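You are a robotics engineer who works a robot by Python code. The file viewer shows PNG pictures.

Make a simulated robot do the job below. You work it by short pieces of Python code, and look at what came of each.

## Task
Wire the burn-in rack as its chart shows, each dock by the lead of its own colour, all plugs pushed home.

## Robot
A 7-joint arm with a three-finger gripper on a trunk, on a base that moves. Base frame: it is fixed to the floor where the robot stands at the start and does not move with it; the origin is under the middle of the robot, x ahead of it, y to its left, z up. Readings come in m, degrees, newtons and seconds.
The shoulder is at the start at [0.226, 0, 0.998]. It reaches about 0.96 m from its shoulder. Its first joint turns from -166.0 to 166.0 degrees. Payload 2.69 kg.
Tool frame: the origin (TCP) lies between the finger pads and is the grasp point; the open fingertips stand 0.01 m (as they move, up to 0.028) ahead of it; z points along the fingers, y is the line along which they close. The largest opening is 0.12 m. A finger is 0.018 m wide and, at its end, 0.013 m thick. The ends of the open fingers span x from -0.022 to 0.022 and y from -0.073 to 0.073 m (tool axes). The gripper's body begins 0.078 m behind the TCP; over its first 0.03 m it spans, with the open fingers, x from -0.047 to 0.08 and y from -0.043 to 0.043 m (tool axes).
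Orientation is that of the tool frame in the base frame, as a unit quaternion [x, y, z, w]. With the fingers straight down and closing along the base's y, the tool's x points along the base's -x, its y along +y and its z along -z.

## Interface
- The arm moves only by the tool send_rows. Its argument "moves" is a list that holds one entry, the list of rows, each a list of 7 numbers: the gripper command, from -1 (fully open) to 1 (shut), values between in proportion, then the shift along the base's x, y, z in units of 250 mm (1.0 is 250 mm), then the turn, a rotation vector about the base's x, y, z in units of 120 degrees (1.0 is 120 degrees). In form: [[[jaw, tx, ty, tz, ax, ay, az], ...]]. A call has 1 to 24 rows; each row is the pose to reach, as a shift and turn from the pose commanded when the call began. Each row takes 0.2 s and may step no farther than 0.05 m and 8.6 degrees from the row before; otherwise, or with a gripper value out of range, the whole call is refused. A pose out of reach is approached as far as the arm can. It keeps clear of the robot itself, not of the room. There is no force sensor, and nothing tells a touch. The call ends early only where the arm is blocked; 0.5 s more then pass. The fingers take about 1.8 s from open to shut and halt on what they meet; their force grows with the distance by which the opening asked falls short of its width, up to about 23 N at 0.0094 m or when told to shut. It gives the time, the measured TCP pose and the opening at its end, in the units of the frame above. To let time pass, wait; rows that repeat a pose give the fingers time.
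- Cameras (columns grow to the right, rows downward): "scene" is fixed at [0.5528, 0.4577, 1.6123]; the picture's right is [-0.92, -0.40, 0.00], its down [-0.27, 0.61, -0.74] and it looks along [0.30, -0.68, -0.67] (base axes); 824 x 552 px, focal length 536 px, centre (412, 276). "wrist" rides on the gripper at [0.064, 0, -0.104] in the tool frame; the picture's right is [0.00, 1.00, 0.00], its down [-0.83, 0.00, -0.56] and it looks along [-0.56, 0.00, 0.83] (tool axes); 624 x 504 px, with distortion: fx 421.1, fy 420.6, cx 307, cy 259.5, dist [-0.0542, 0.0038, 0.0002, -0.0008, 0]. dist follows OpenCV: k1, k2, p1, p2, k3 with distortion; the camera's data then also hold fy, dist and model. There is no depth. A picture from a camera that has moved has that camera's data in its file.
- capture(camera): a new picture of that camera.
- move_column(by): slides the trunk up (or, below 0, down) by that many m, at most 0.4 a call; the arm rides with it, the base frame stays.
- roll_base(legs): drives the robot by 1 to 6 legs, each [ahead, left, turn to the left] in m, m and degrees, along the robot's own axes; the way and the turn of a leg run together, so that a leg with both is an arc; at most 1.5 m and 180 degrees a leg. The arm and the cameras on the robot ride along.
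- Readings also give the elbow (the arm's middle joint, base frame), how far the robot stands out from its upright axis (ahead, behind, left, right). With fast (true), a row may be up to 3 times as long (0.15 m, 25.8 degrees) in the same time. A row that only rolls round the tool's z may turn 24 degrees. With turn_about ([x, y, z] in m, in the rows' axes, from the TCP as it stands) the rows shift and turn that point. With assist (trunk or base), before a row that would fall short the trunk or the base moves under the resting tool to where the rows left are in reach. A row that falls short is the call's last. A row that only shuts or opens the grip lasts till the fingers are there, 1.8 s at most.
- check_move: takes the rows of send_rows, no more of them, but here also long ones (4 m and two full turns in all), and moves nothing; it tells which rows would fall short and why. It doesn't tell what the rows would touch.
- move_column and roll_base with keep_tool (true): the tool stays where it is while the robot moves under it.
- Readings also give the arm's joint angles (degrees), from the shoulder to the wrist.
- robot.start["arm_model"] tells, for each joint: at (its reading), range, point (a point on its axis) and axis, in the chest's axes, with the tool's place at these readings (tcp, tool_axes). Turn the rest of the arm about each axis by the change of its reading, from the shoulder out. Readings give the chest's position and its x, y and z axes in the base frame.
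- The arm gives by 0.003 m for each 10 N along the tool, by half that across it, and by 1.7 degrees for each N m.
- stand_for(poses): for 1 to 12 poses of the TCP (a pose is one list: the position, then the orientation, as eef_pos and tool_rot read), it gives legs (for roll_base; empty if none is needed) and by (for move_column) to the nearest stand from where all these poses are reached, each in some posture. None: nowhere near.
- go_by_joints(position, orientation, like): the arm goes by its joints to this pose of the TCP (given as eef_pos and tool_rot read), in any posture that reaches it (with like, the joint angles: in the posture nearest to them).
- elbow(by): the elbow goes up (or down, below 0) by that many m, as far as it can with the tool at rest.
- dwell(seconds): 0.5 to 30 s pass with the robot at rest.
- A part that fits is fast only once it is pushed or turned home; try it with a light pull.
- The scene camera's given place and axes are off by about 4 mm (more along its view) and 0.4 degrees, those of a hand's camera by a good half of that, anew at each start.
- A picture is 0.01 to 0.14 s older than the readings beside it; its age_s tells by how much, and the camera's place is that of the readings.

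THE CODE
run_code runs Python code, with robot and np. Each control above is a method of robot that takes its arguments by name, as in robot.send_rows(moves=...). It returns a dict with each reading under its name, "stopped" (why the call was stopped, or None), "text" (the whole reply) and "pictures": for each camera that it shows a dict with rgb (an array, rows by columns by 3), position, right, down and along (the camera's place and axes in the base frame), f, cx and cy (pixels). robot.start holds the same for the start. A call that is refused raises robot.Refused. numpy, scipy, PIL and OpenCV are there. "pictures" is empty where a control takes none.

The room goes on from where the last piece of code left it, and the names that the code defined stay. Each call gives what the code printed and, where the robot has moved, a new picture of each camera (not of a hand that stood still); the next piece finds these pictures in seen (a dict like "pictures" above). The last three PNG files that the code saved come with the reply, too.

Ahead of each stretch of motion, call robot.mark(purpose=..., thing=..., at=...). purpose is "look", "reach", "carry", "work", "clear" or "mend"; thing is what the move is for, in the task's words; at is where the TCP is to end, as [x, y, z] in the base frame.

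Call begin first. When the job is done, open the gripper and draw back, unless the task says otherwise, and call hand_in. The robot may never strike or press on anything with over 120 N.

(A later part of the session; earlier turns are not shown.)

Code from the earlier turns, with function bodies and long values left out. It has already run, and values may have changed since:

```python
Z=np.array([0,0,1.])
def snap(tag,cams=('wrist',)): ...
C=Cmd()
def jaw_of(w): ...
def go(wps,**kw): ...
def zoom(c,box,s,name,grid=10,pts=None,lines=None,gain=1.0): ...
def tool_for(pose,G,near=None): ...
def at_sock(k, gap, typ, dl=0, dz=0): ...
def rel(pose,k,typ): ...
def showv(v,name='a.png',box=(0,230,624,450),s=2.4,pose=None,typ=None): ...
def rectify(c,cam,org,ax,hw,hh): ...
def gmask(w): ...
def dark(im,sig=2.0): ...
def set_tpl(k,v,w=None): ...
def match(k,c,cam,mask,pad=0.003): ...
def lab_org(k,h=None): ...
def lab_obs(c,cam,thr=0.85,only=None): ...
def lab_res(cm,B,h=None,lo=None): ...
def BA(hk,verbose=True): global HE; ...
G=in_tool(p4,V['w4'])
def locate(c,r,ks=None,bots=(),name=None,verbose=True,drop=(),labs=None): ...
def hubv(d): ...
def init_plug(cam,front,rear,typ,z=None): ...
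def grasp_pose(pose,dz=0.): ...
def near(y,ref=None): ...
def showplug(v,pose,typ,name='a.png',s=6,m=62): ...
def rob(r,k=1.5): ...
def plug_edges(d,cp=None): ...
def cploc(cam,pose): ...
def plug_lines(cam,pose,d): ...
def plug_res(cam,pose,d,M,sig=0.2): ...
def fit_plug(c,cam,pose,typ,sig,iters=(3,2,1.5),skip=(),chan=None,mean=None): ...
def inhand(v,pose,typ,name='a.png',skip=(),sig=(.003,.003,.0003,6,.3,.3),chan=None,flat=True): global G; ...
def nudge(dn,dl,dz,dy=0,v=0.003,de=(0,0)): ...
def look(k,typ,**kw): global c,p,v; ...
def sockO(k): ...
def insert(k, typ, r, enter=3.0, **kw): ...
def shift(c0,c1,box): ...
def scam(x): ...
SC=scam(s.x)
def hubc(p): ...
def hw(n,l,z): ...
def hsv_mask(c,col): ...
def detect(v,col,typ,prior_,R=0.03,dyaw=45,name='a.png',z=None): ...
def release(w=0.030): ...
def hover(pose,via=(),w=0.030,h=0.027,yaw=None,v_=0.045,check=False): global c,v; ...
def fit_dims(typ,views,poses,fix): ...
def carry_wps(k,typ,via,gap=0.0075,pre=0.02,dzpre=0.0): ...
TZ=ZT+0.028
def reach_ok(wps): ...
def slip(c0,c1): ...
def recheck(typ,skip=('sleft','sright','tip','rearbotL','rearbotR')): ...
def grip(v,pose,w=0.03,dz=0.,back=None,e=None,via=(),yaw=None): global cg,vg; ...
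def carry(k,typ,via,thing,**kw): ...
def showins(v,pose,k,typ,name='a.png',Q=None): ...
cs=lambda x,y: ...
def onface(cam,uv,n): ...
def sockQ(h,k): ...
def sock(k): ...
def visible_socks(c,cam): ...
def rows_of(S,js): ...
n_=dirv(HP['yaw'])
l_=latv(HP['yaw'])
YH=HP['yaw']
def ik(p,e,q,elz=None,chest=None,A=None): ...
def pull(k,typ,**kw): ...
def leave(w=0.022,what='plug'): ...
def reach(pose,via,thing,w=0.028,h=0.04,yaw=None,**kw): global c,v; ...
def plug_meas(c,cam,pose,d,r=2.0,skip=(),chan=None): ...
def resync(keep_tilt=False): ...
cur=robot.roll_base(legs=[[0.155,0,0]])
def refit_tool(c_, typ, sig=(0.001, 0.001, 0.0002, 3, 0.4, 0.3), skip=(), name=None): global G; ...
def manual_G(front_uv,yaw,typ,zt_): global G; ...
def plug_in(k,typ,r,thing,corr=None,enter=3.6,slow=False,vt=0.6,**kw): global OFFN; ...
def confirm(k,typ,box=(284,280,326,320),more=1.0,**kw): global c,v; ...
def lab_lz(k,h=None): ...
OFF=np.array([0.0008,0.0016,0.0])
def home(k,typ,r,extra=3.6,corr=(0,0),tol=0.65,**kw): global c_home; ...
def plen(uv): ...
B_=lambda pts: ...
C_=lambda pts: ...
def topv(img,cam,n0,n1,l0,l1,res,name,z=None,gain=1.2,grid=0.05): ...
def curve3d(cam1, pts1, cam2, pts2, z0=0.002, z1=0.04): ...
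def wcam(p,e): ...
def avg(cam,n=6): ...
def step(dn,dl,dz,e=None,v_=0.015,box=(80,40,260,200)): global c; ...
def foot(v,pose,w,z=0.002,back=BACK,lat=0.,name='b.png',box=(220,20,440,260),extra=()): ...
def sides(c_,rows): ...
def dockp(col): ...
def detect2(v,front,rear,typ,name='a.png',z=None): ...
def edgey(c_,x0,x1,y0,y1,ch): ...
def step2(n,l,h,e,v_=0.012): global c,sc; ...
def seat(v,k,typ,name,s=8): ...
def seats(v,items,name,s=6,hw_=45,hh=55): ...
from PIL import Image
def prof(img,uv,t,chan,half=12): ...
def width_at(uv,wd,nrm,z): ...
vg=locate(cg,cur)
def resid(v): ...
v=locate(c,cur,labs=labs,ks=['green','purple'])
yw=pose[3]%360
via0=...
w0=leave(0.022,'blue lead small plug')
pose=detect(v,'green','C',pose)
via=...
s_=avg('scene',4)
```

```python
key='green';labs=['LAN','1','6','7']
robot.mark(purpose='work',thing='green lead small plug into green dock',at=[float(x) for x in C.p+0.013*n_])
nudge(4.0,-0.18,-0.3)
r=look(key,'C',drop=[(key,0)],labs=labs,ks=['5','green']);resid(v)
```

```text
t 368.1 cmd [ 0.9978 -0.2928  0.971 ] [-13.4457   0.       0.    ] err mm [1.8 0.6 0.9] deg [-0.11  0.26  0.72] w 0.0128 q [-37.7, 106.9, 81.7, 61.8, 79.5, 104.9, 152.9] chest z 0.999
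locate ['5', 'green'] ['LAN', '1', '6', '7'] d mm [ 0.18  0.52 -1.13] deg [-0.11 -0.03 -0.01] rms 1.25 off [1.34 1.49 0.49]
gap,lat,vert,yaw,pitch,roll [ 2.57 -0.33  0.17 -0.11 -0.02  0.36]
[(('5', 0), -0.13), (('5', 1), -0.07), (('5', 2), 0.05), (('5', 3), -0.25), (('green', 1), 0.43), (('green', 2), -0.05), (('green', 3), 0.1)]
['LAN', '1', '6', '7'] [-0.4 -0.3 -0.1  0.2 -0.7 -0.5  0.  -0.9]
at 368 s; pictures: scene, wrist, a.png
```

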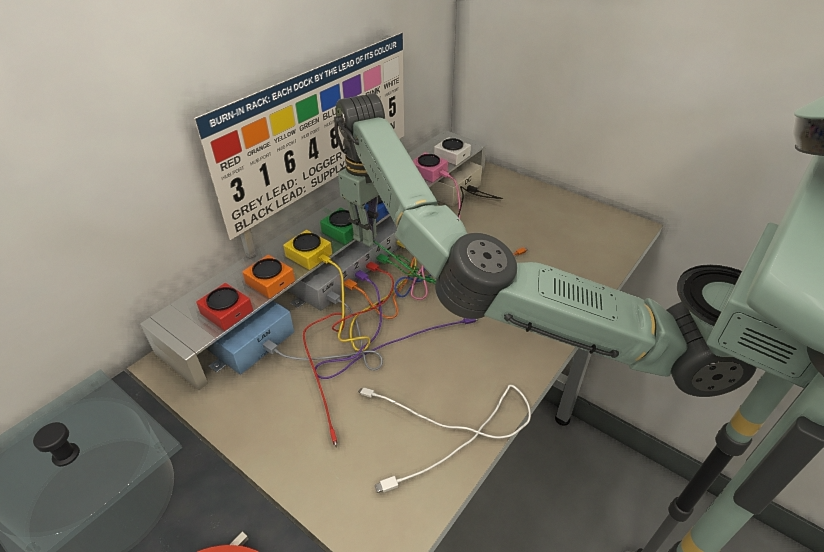

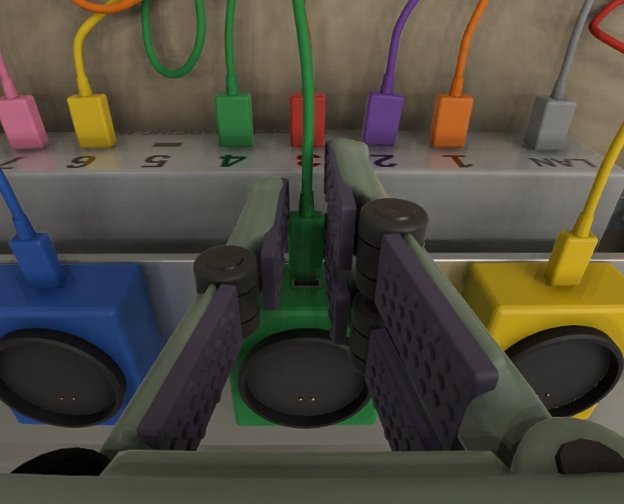

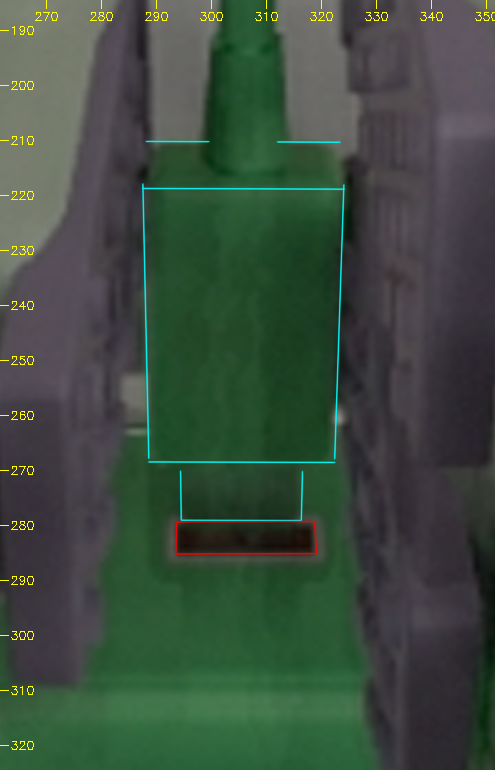

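```python
r=plug_in(key,'C',r,None,corr=(r[1]+0.1,r[2]-0.45),enter=3.3,slow=True,labs=labs,ks=['5'])
```

```text
t 369.2 cmd [ 1.004  -0.2941  0.9712] [-13.3669   0.       0.    ] err mm [-0.3  1.8  0.2] deg [-0.19  0.03  0.7 ] w 0.0128 q [-36.6, 106.9, 82.1, 59.8, 79.6, 105.3, 153.9] chest z 0.999
locate ['5'] ['LAN', '1', '6'] d mm [-0.62  0.43 -0.33] deg [-0.01 -0.   -0.03] rms 1.05 off [-1.55  1.26  0.67]
gap,lat,vert,yaw,pitch,roll [-0.68 -0.31  0.49 -0.13 -0.3   0.43]
DID NOT ENTER
at 369 s; pictures: scene, wrist, a.png
```

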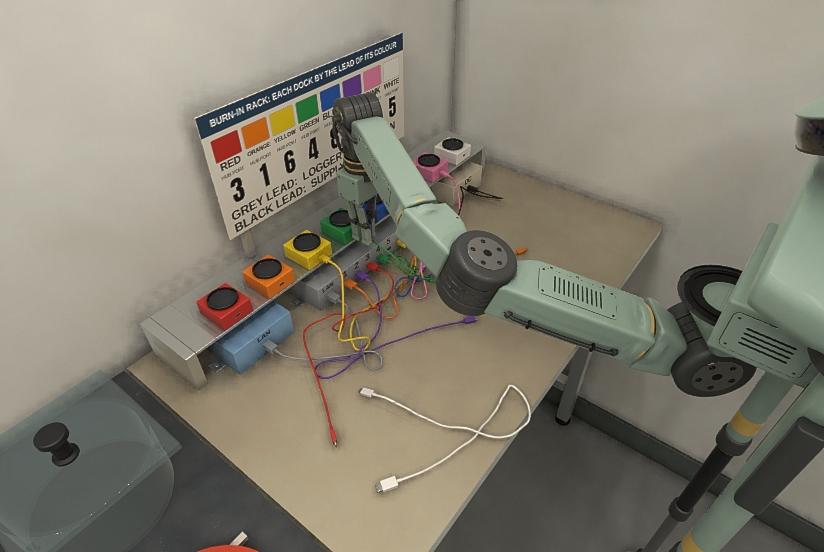

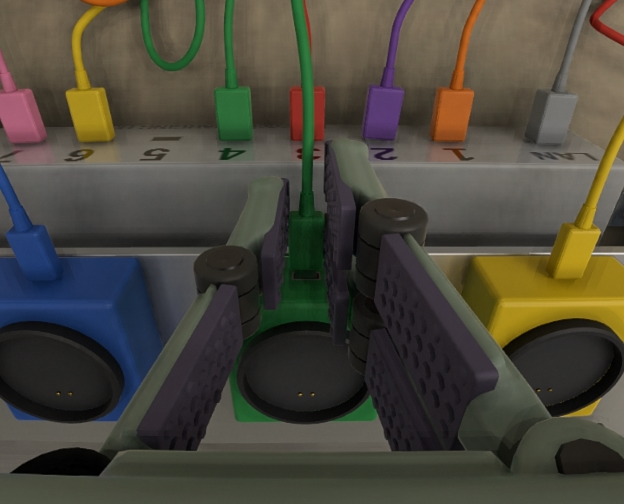

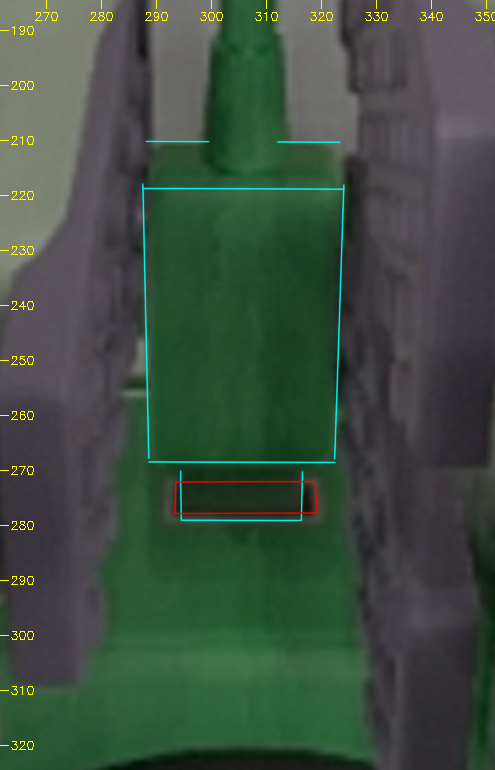

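```python
nudge(0.6,0.5,-0.1);r=look(key,'C',labs=labs,ks=['5'])
```

```text
t 369.7 cmd [ 1.0047 -0.2937  0.9711] [-13.3669   0.       0.    ] err mm [-0.5  1.5  0.3] deg [-0.41 -0.08  0.68] w 0.0128 q [-36.6, 106.8, 82.2, 59.5, 79.6, 105.3, 154.2] chest z 0.9977
locate ['5'] ['LAN', '1', '6'] d mm [-0.31 -0.16  0.33] deg [-0.02 -0.01  0.17] rms 0.95 off [-1.53  0.87  0.68]
gap,lat,vert,yaw,pitch,roll [-1.26 -0.23  0.34 -0.16 -0.4   0.4 ]
at 370 s; pictures: scene, wrist, a.png
```

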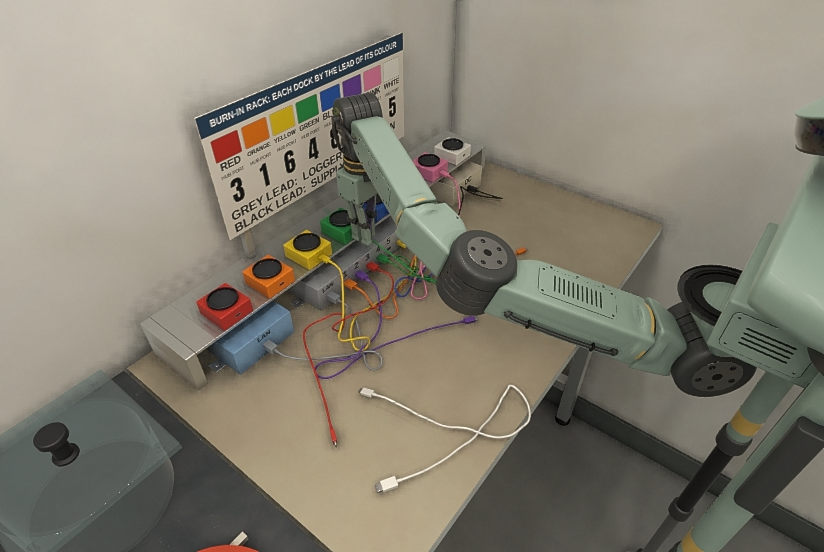

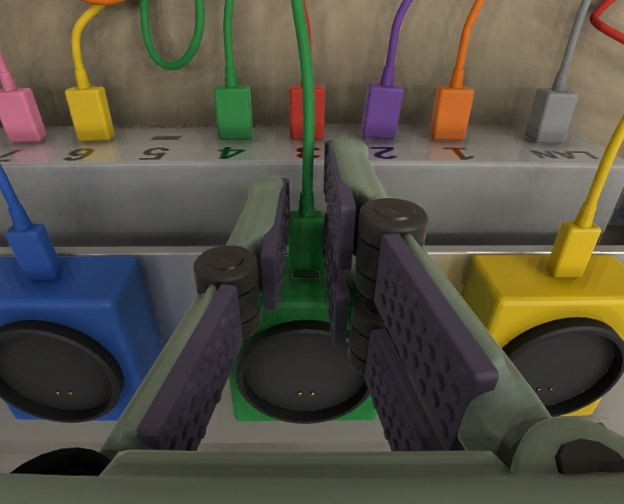

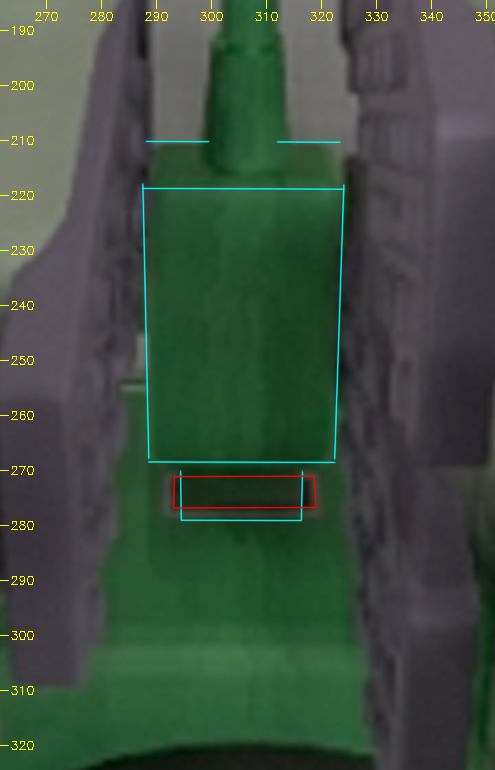

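```python
OFFN=0.9
r=home(key,'C',r,corr=(-0.15,0),labs=labs,ks=['5'])
```

```text
t 370.5 cmd [ 1.0103 -0.2949  0.9711] [-13.3669   0.       0.    ] err mm [-3.7  2.7  0.7] deg [-0.3  -0.31  0.66] w 0.0128 q [-35.4, 106.8, 82.6, 57.4, 79.9, 105.7, 155.1] chest z 0.9977
locate ['5'] ['LAN', '1', '6'] d mm [ 0.38 -0.01  0.07] deg [-0.03 -0.02  0.05] rms 1.71 off [-3.05  1.25  0.85]
gap,lat,vert,yaw,pitch,roll [-5.43  0.29  0.4  -0.16 -0.62  0.37]
press 26 N; shoulder gap 0.46
t 371.1 cmd [ 1.0055 -0.2938  0.9711] [-13.3669   0.       0.    ] err mm [0.8 1.7 0.4] deg [-0.3   0.49  0.75] w 0.0128 q [-36.3, 106.9, 82.3, 59.0, 80.0, 105.0, 154.3] chest z 0.9968
locate ['5'] ['LAN', '1', '6'] d mm [0.32 0.1  0.55] deg [-0.03  0.01  0.15] rms 1.57 off [1.36 1.09 0.66]
gap,lat,vert,yaw,pitch,roll [-5.23  0.21  0.61 -0.07  0.15  0.46]
pull 3 N; shoulder gap 0.5
at 371 s; pictures: scene, wrist, a.png
```

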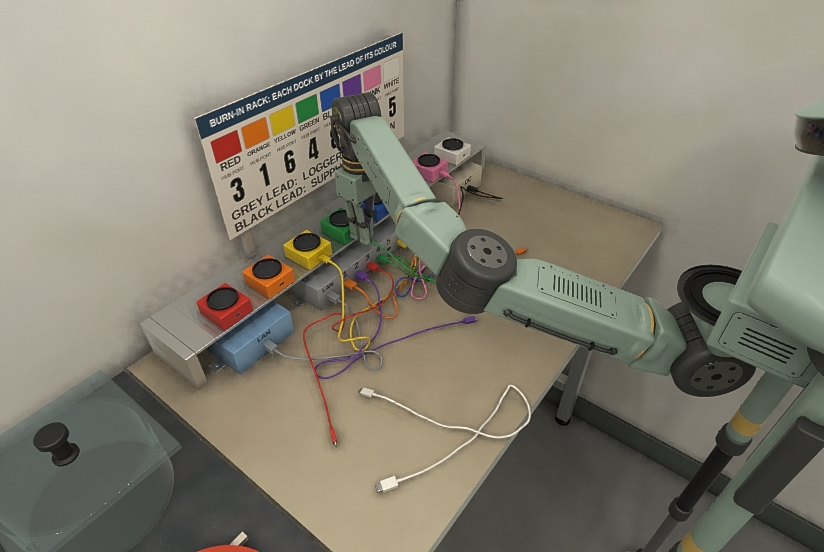

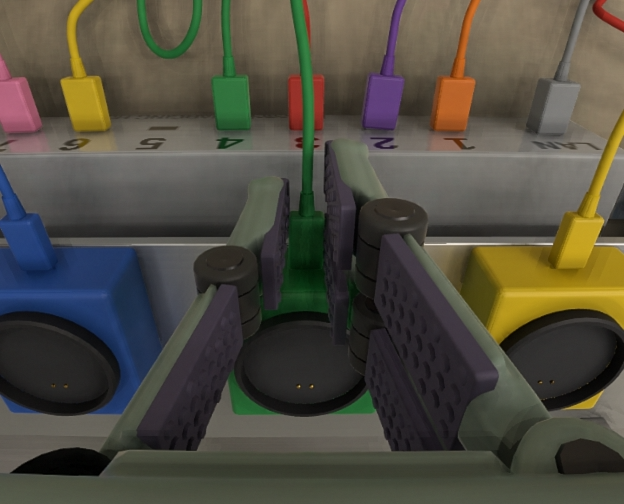

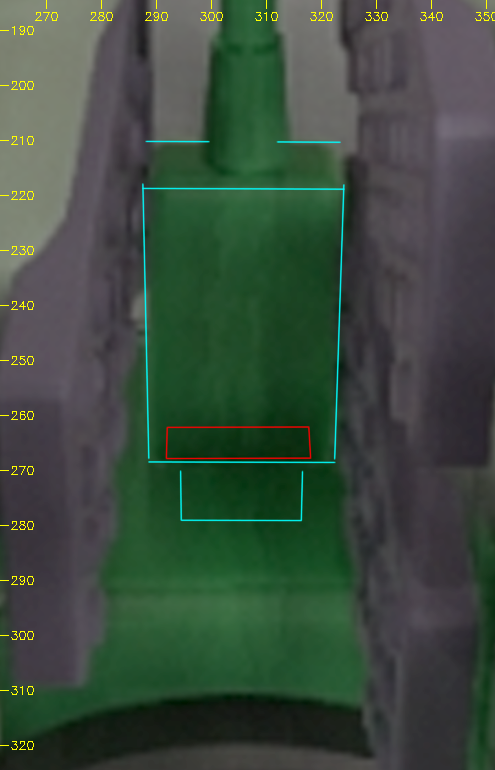

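```python
c=avg('wrist',10)
a=zoom(c,(280,245,332,300),14,None,grid=10,gain=2.0);b=zoom(c_home,(280,245,332,300),14,None,grid=10,gain=2.0)
Image.fromarray(np.hstack([a,b])).save('a.png')
v=locate(c,cur,labs=labs,ks=['5'])
seats(v,[('blue','C'),('yellow','C'),('LAN','R'),('1','A')],'b.png',s=5,hw_=35,hh=45)
```

```text
locate ['5'] ['LAN', '1', '6'] d mm [0.32 0.12 0.5 ] deg [-0.04  0.    0.15] rms 1.39 off [1.36 1.11 0.61]
at 371 s; pictures: a.png, b.png
```

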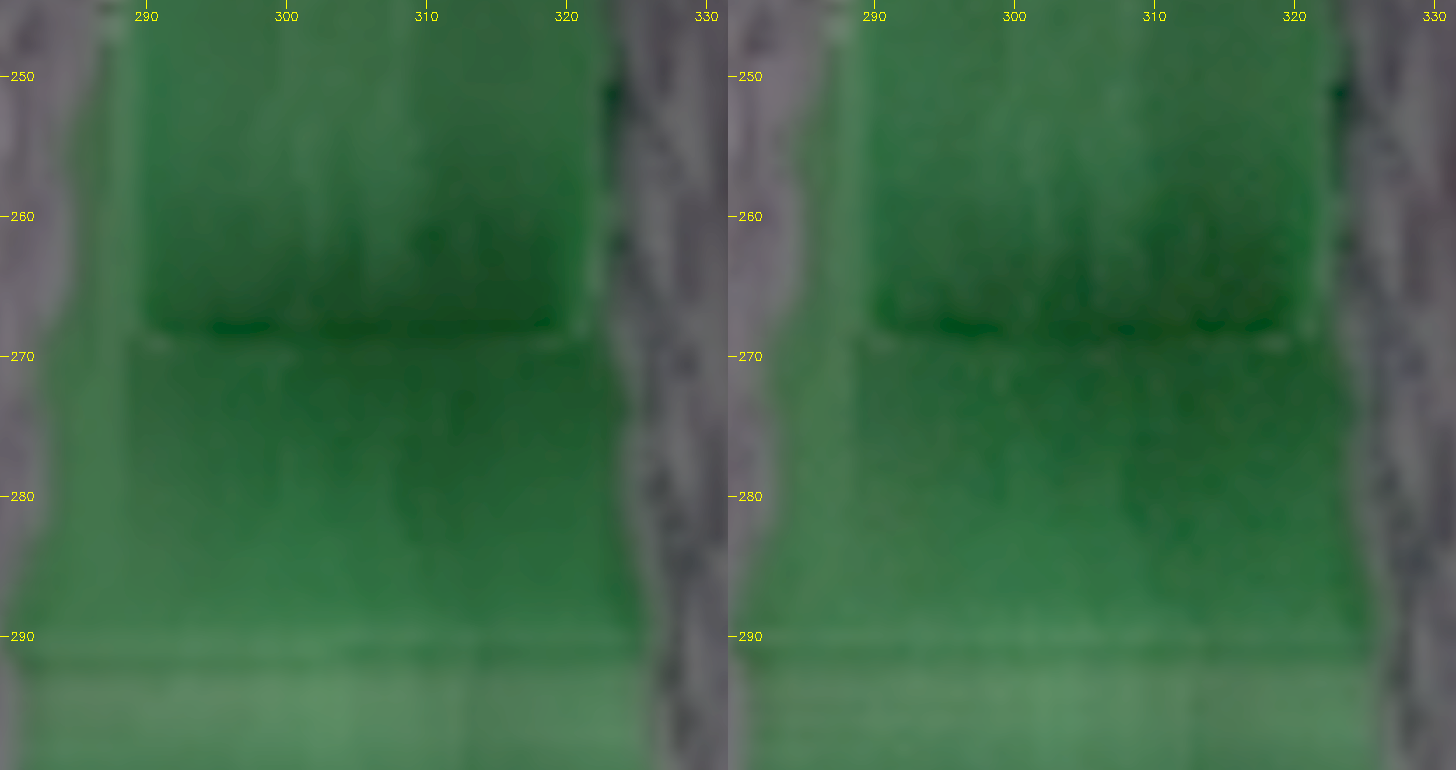

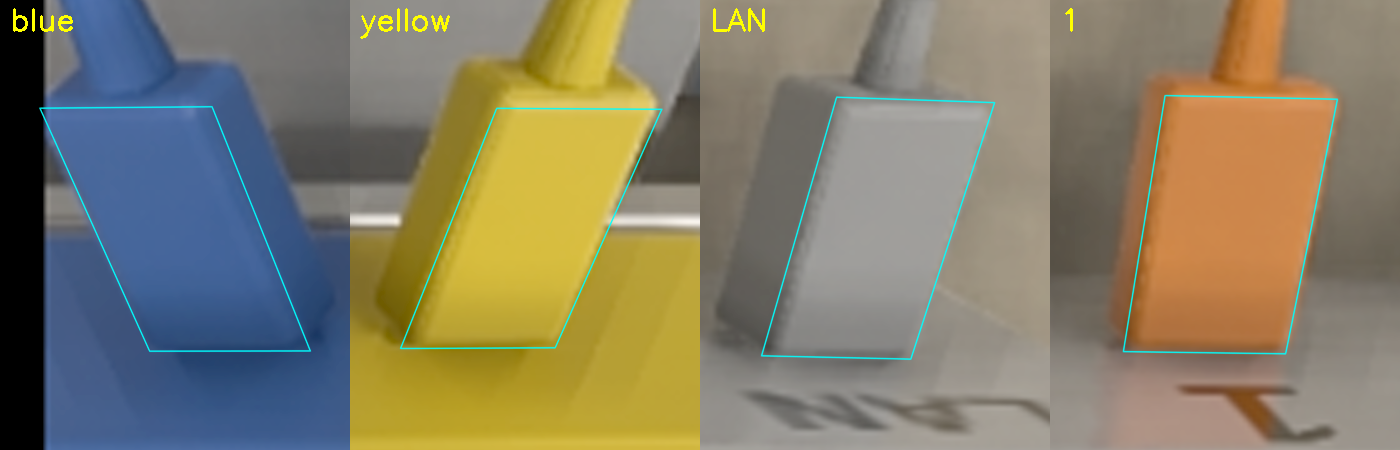

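```python
s_=avg('scene',6);zoom(s_,(500,235,545,270),16,'a.png',grid=5,gain=1.2)
```

```text
at 371 s; pictures: a.png
```

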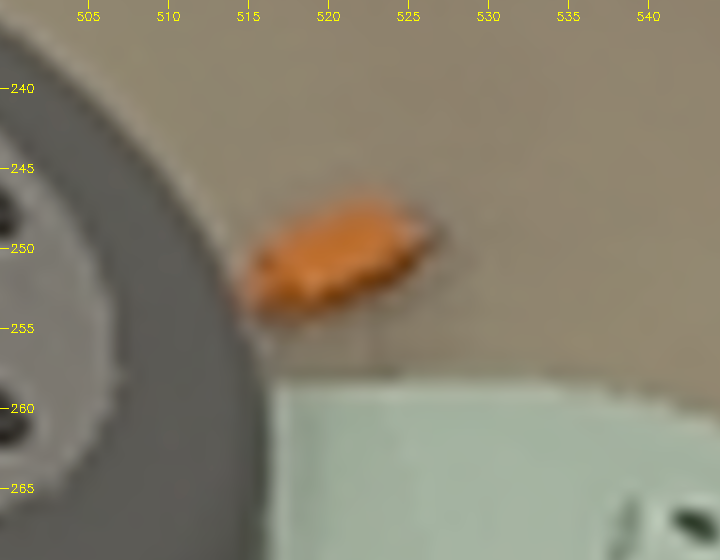

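```python
pose=init_plug(SC,(524.5,248.3),(517.3,251),'C');print(pose,hubc(pose))
pose[3]=np.clip(pose[3]%360,225,245);yw=pose[3]
w0=leave(0.022,'green lead small plug')
via0=[w0,(hw(-0.07,0.03,TZ+0.155),[15,0,0],jaw_of(0.025)),(hw(-0.19,-0.13,TZ+0.13),[165,0,0],jaw_of(0.025))]
reach(pose,via0,'orange lead small plug',w=0.025,h=0.035,yaw=yw)
pose=detect(v,'orange','C',pose)
```

```text
[   0.7194   -0.5023    0.8521 -127.1899    0.        0.    ] [-0.2258 -0.2208 -0.022 ]
t 376.6 cmd [ 0.7332 -0.4846  0.9122] [232.8101   0.       0.    ] err mm [ 0.7  1.4 -1.6] deg [0.06 0.51 0.51] w 0.0246 q [-33.9, 111.6, 82.4, 109.9, 67.3, 88.8, -144.3] chest z 0.9996
locate [] [] d mm [0. 0. 0.] deg [0. 0. 0.] rms 0.0 off [ 0.25  1.57 -0.64]
detect orange C score 1.04 [  0.7192  -0.503    0.8522 236.4388   0.306    0.0063] fit 1.43 hub [-0.2258 -0.2216]
at 377 s; pictures: scene, wrist, a.png
```

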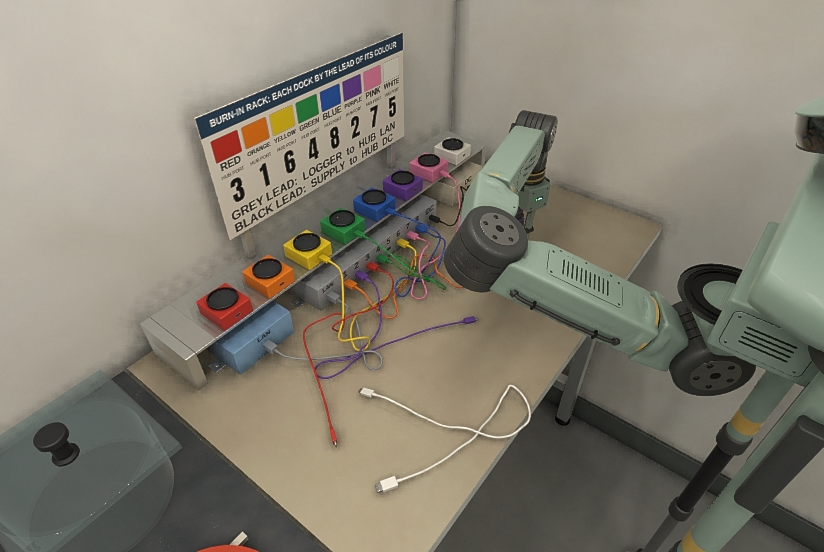

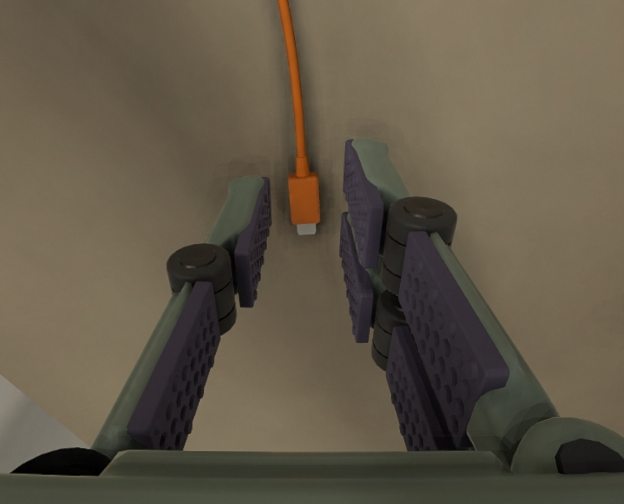

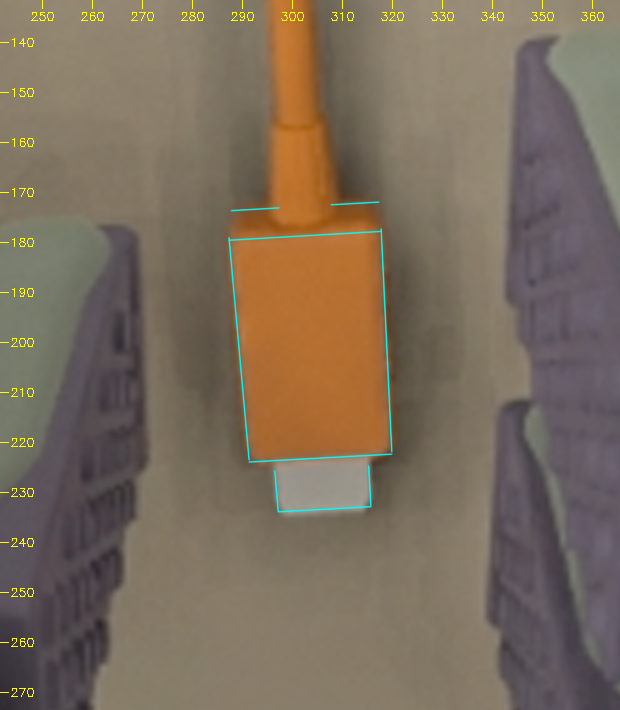

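```python
grip(v,pose,0.025,dz=-0.0008)
pz=inhand(vg,pose,'C','b.png')
s_=avg('scene',8);zoom(s_,(330,200,470,330),8,'c.png',grid=10,gain=1.2)
```

```text
t 378.5 cmd [ 0.7319 -0.4843  0.8767] [236.4388   0.       0.    ] err mm [1.  2.2 0.5] deg [0.02 0.52 0.24] w 0.0127 q [-33.8, 109.7, 85.7, 112.0, 70.2, 86.0, -148.8] chest z 0.9984
locate [] [] d mm [0. 0. 0.] deg [0. 0. 0.] rms 0.0 off [-0.05  2.02  0.83]
in hand [-24.07  -0.12  25.31] ypr [ 0.04 -0.21 -0.25] z 0.00386 fit 1.41
at 379 s; pictures: scene, wrist, b.png, c.png
```

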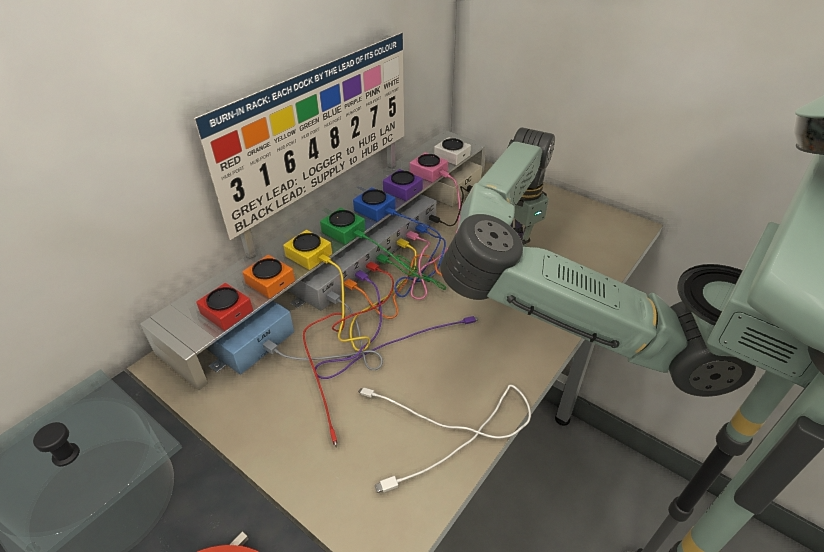

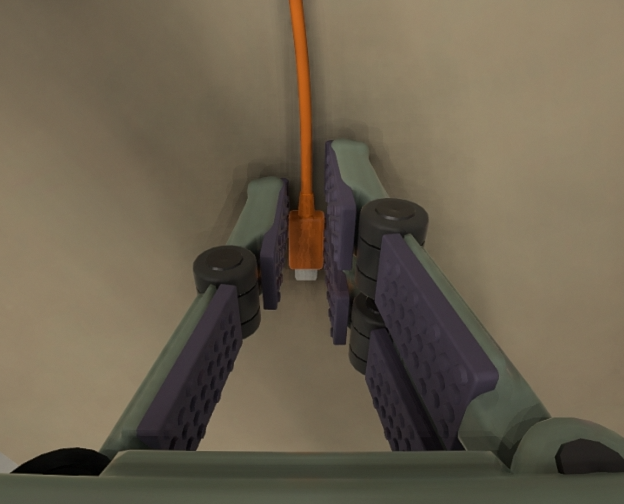

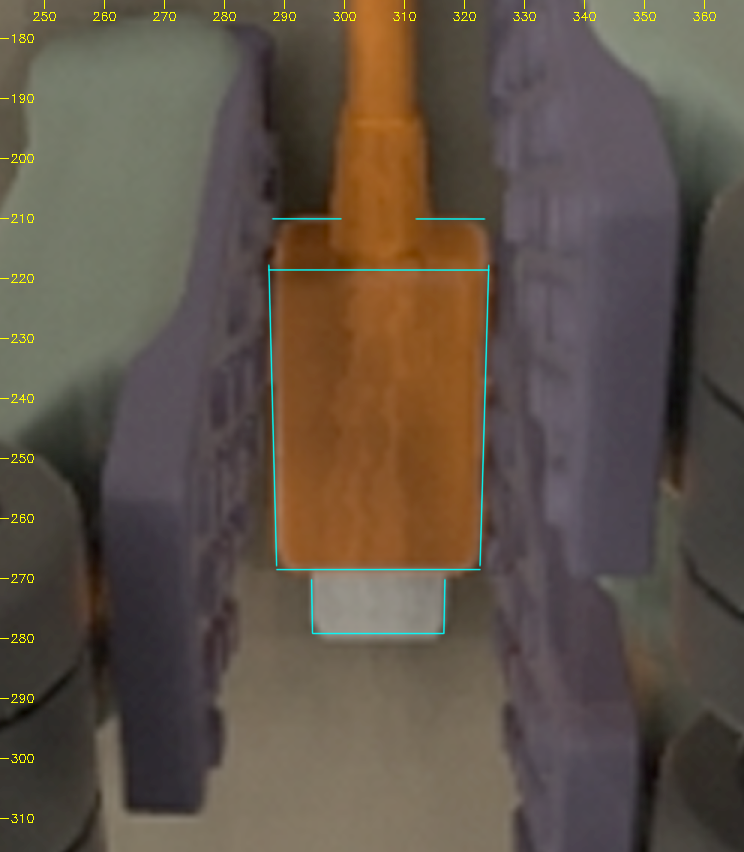

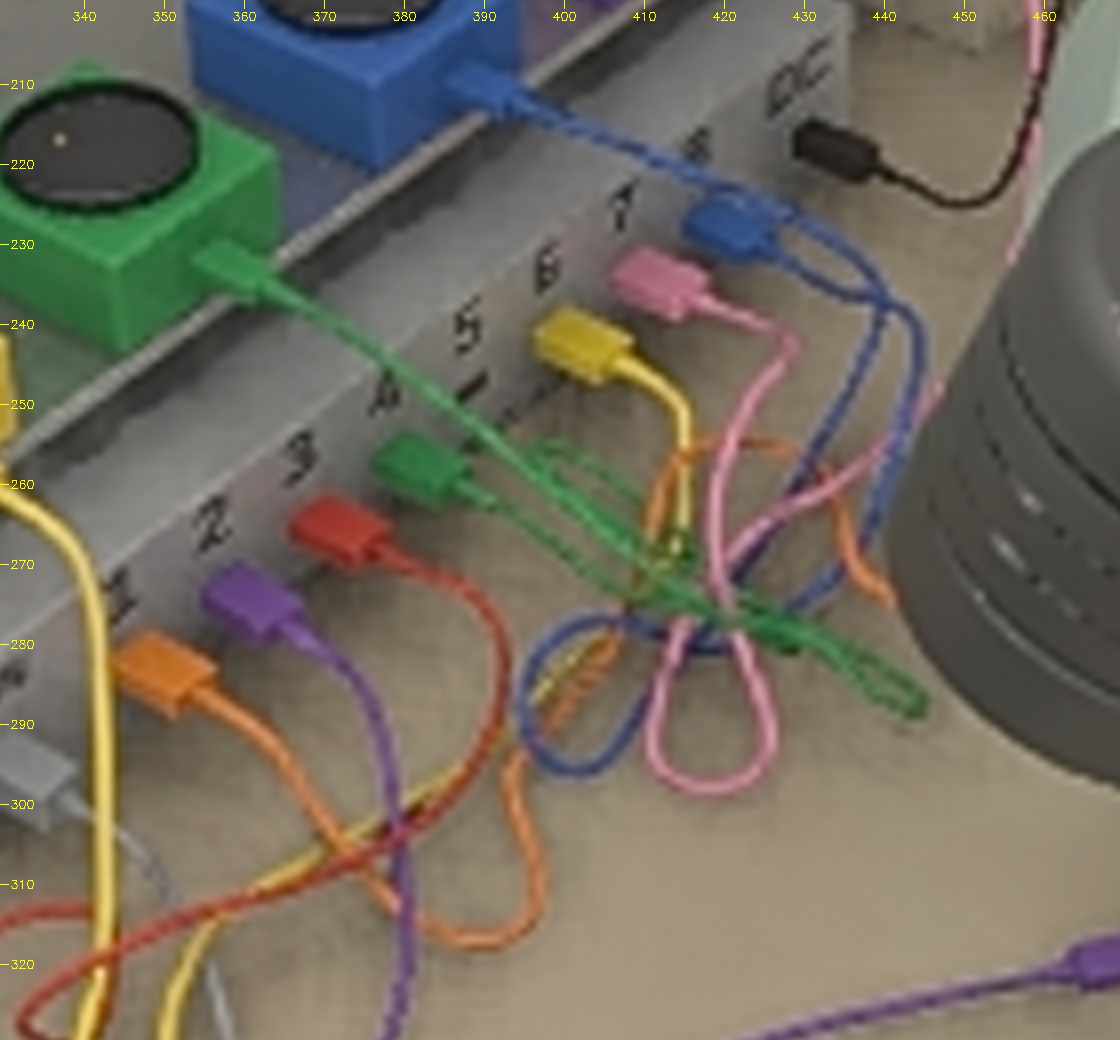

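```python
pc_=tool_for(at_sock('orange',0.0075,'C'),G,YH)[0]
robot.mark(purpose='carry',thing='orange lead small plug',at=[float(x) for x in pc_])
wp=[(C.p+0.03*Z+0.004*l_,[228,0,0],1,0.03),(hw(-0.25,-0.15,TZ+0.075),[165,0,0],1),(hw(-0.245,-0.09,TZ+0.09),[115,0,0],1)]
assert reach_ok(wp)
go(wp,v=0.046,w=8.3)
cur=robot.roll_base(legs=[[0.0,0.21,0.0]]);print(cur['stopped'],cur['robot x, y, heading'],hubc(np.array(cur['chest position'])))
c=resync()
s_=avg('scene',4);zoom(s_,(300,150,560,350),4,'c.png',grid=20,gain=1.2)
```

```text
t 382.1 cmd [ 0.7315 -0.3706  0.9666] [115.   0.   0.] err mm [2.5 0.9 0.6] deg [0.06 0.55 0.62] w 0.0127 q [-49.4, 104.9, 66.5, 116.0, 64.9, 103.8, -22.1] chest z 0.9971
None [0.2106, 0.0593, -13.7] [-0.723   0.2057  0.1236]
resync [ 0.782  -0.1651  0.9662] [115.4783   0.204    0.5351] [0.2106, 0.0593, -13.7] [-0.2443  0.1216  0.0922]
at 384 s; pictures: scene, wrist, c.png
```

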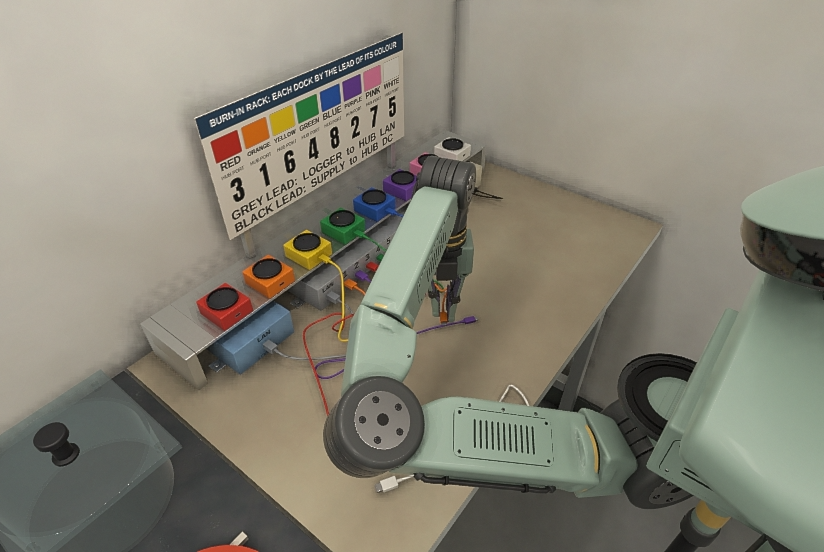

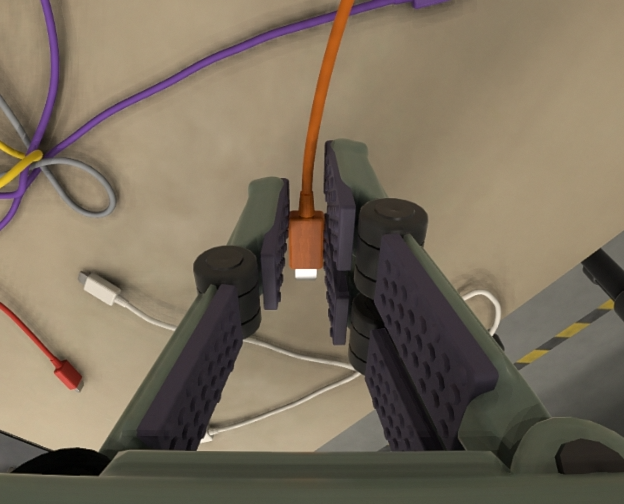

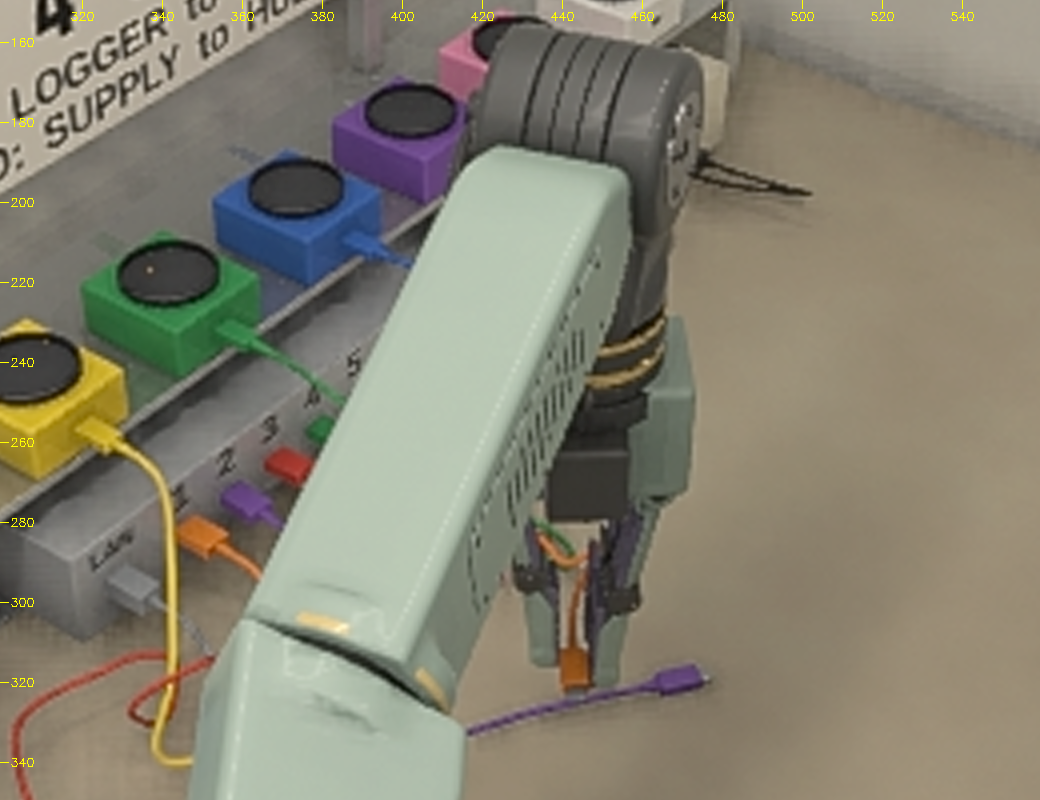

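```python
wp=[(hw(-0.17,0.17,TZ+0.10),[55,0,0],1),(hw(-0.085,0.21,TZ+0.108),[8,0,0],1,0.03)]
assert reach_ok(wp+[(pc_,YH,1)])
go(wp,v=0.046,w=8.3)
c=snap('x');v=locate(c,cur)
s_=avg('scene',4);zoom(s_,(280,170,500,350),5,'c.png',grid=20,gain=1.2)
```

```text
t 388.0 cmd [ 0.9576 -0.1167  0.9846] [8. 0. 0.] err mm [2.9 3.  0.3] deg [0.14 0.39 0.66] w 0.0127 q [-44.9, 106.3, 74.5, 84.0, 75.3, 107.0, 114.6] chest z 0.9988
locate ['orange'] ['1', '2', 'LAN'] d mm [-0.28  0.28 -0.03] deg [-0.07  0.01  0.04] rms 1.08 off [1.48 3.26 0.41]
at 388 s; pictures: scene, wrist, c.png
```

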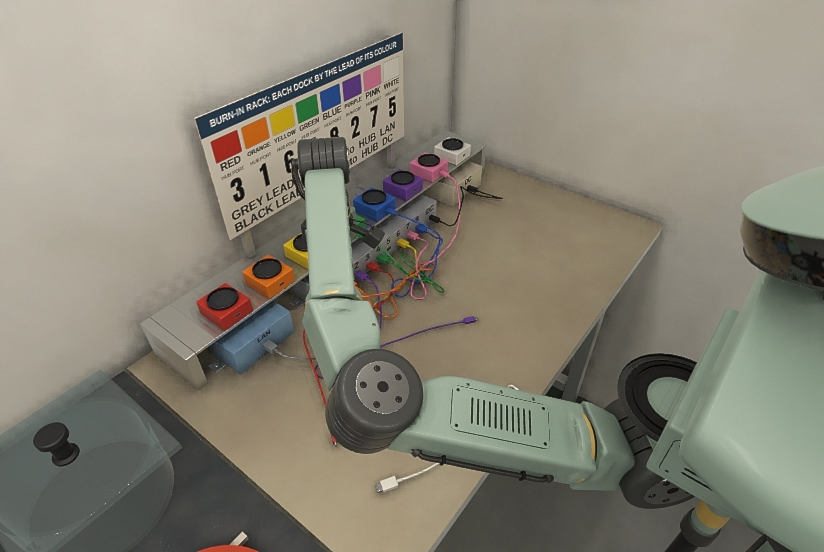

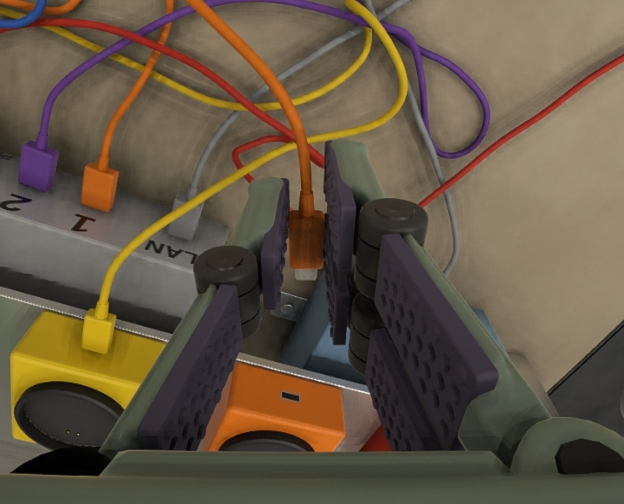

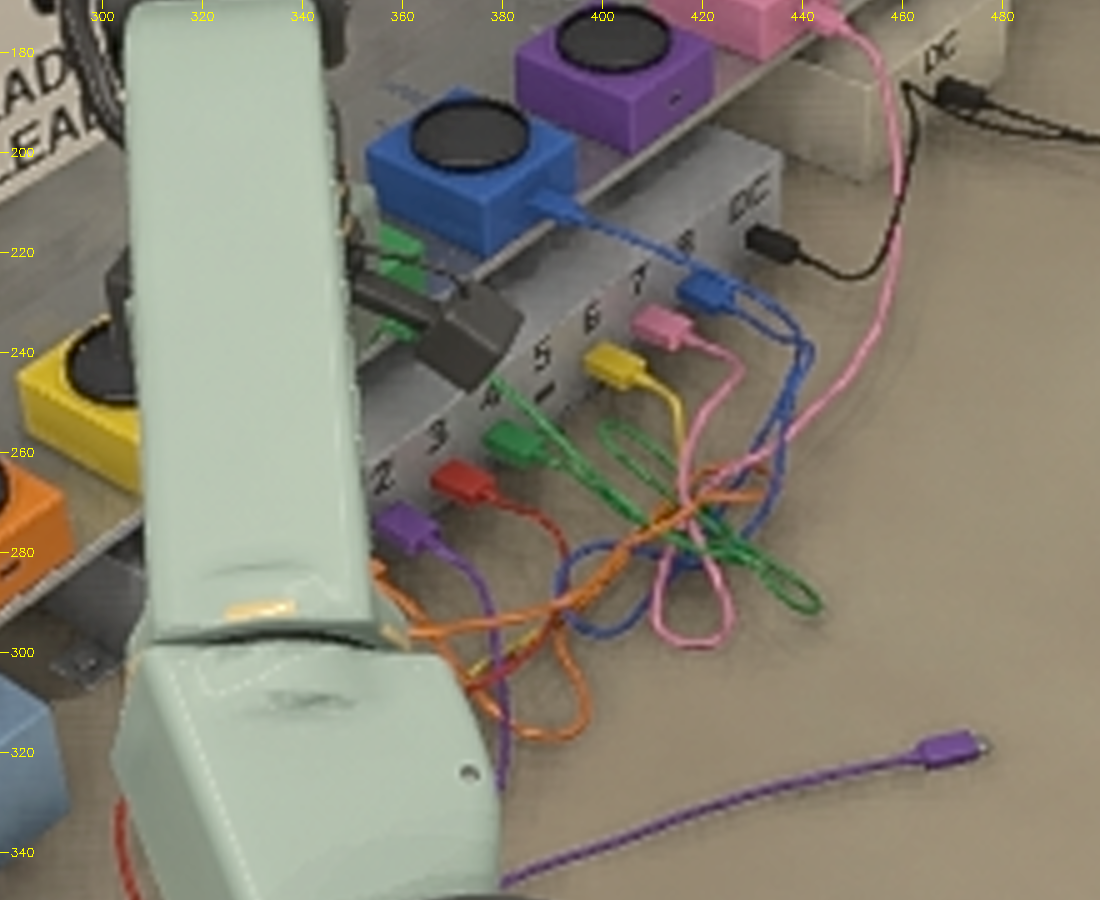

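```python
print(OFF,hubv(OFF)*1e3)
OFF=OFF+hubv(v['p']-C.p-OFF)[1]*0.6*l_
r=carry('orange','C',[],'orange lead small plug',pre=0.012,dzpre=0.006)
resid(v)
s_=avg('scene',4);zoom(s_,(280,170,500,350),5,'c.png',grid=20,gain=1.2)
```

```text
[0.0008 0.0016 0.    ] [0.4007 1.7434 0.    ]
t 389.7 cmd [ 1.0412 -0.0981  0.971 ] [-13.6614   0.       0.    ] err mm [0.7 1.7 2.3] deg [-0.24  0.51  0.52] w 0.0127 q [-37.6, 106.4, 80.9, 63.9, 79.6, 104.9, 151.2] chest z 0.9986
locate ['red', 'orange'] ['LAN', 'LOG'] d mm [ 0.41 -0.23 -0.06] deg [ 0.01 -0.01 -0.03] rms 2.37 off [1.23 2.22 0.99]
gap,lat,vert,yaw,pitch,roll [ 6.53 -0.45  1.15 -0.26  0.31  0.29]
[(('red', 0), 0.3), (('red', 1), 0.12), (('red', 2), 0.28), (('red', 3), 0.39), (('orange', 0), 0.35), (('orange', 1), 0.65), (('orange', 2), 0.12), (('orange', 3), 0.26)]
['LAN', 'LOG'] [-0.6  1.2  2.   2.1]
at 390 s; pictures: scene, wrist, a.png, c.png
```

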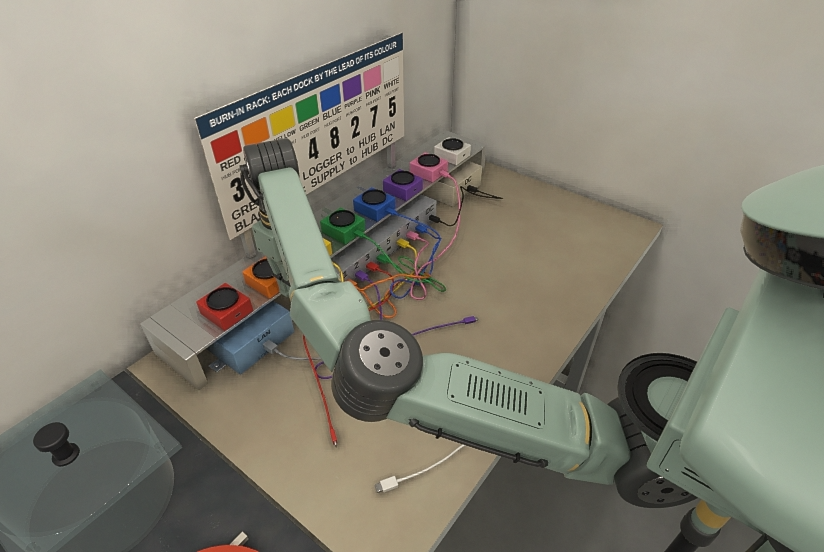

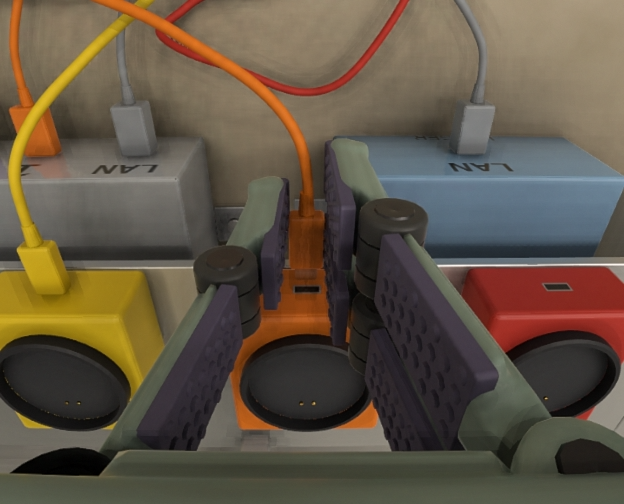

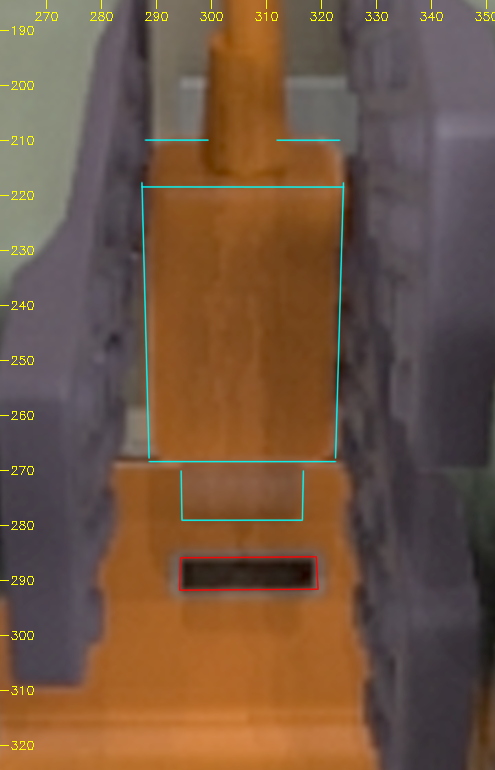

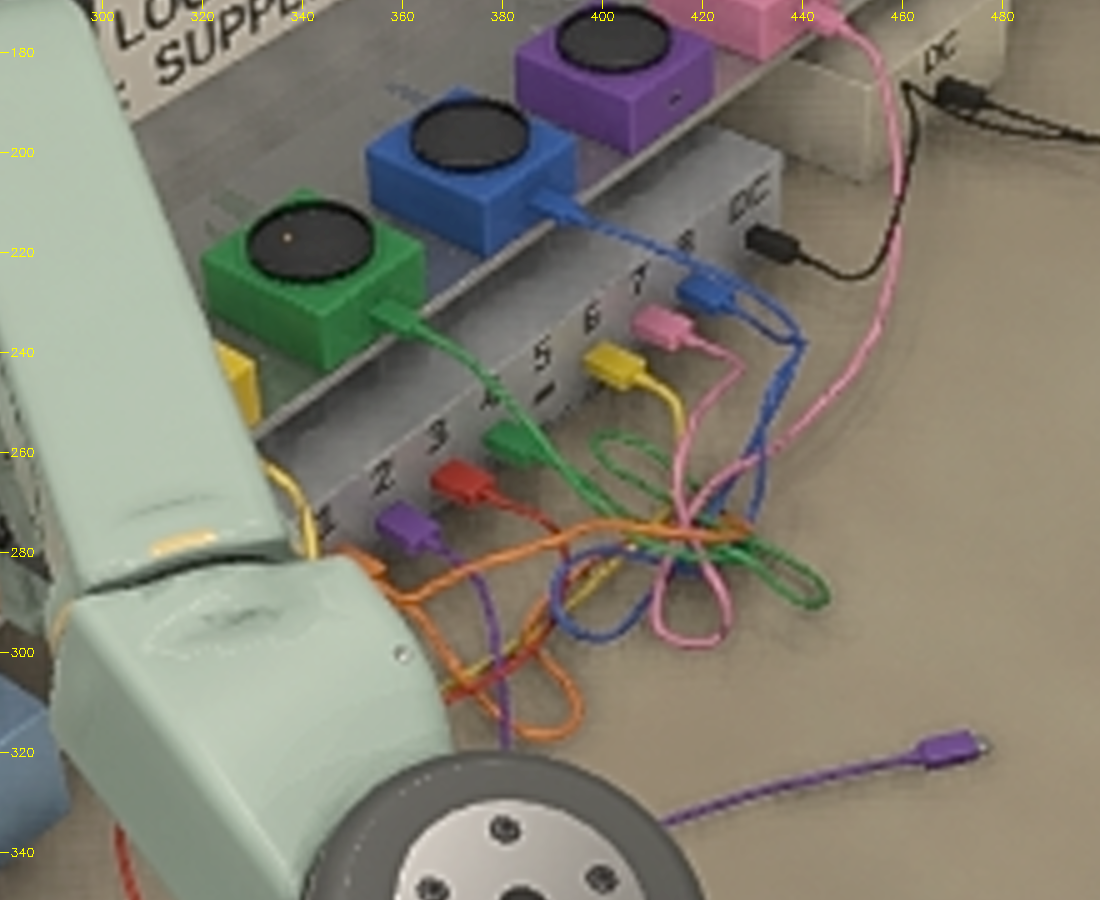

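```python
key='orange';labs=['LAN']
robot.mark(purpose='work',thing='orange lead small plug into orange dock',at=[float(x) for x in C.p+0.0127*n_])
nudge(3.8,0.45,-0.7)
r=look(key,'C',drop=[(key,0)],ks=['red','orange']);resid(v)
```

```text
t 390.5 cmd [ 1.045  -0.0986  0.9703] [-13.6614   0.       0.    ] err mm [0.9 2.4 0.9] deg [-0.24  0.51  0.52] w 0.0127 q [-37.1, 106.4, 81.1, 62.9, 79.8, 104.9, 151.6] chest z 0.9986
locate ['red', 'orange'] ['LAN', 'LOG'] d mm [-0.05 -0.14 -0.24] deg [-0.04  0.01  0.01] rms 1.48 off [0.7  2.94 0.99]
gap,lat,vert,yaw,pitch,roll [ 3.26  0.73  0.45 -0.22  0.3   0.24]
[(('red', 0), 0.31), (('red', 1), 0.1), (('red', 2), 0.06), (('red', 3), 0.4), (('orange', 1), 0.1), (('orange', 2), 0.07), (('orange', 3), 0.04)]
['LAN', 'LOG'] [-0.5 -0.2  1.9  1.8]
at 390 s; pictures: scene, wrist, a.png
```

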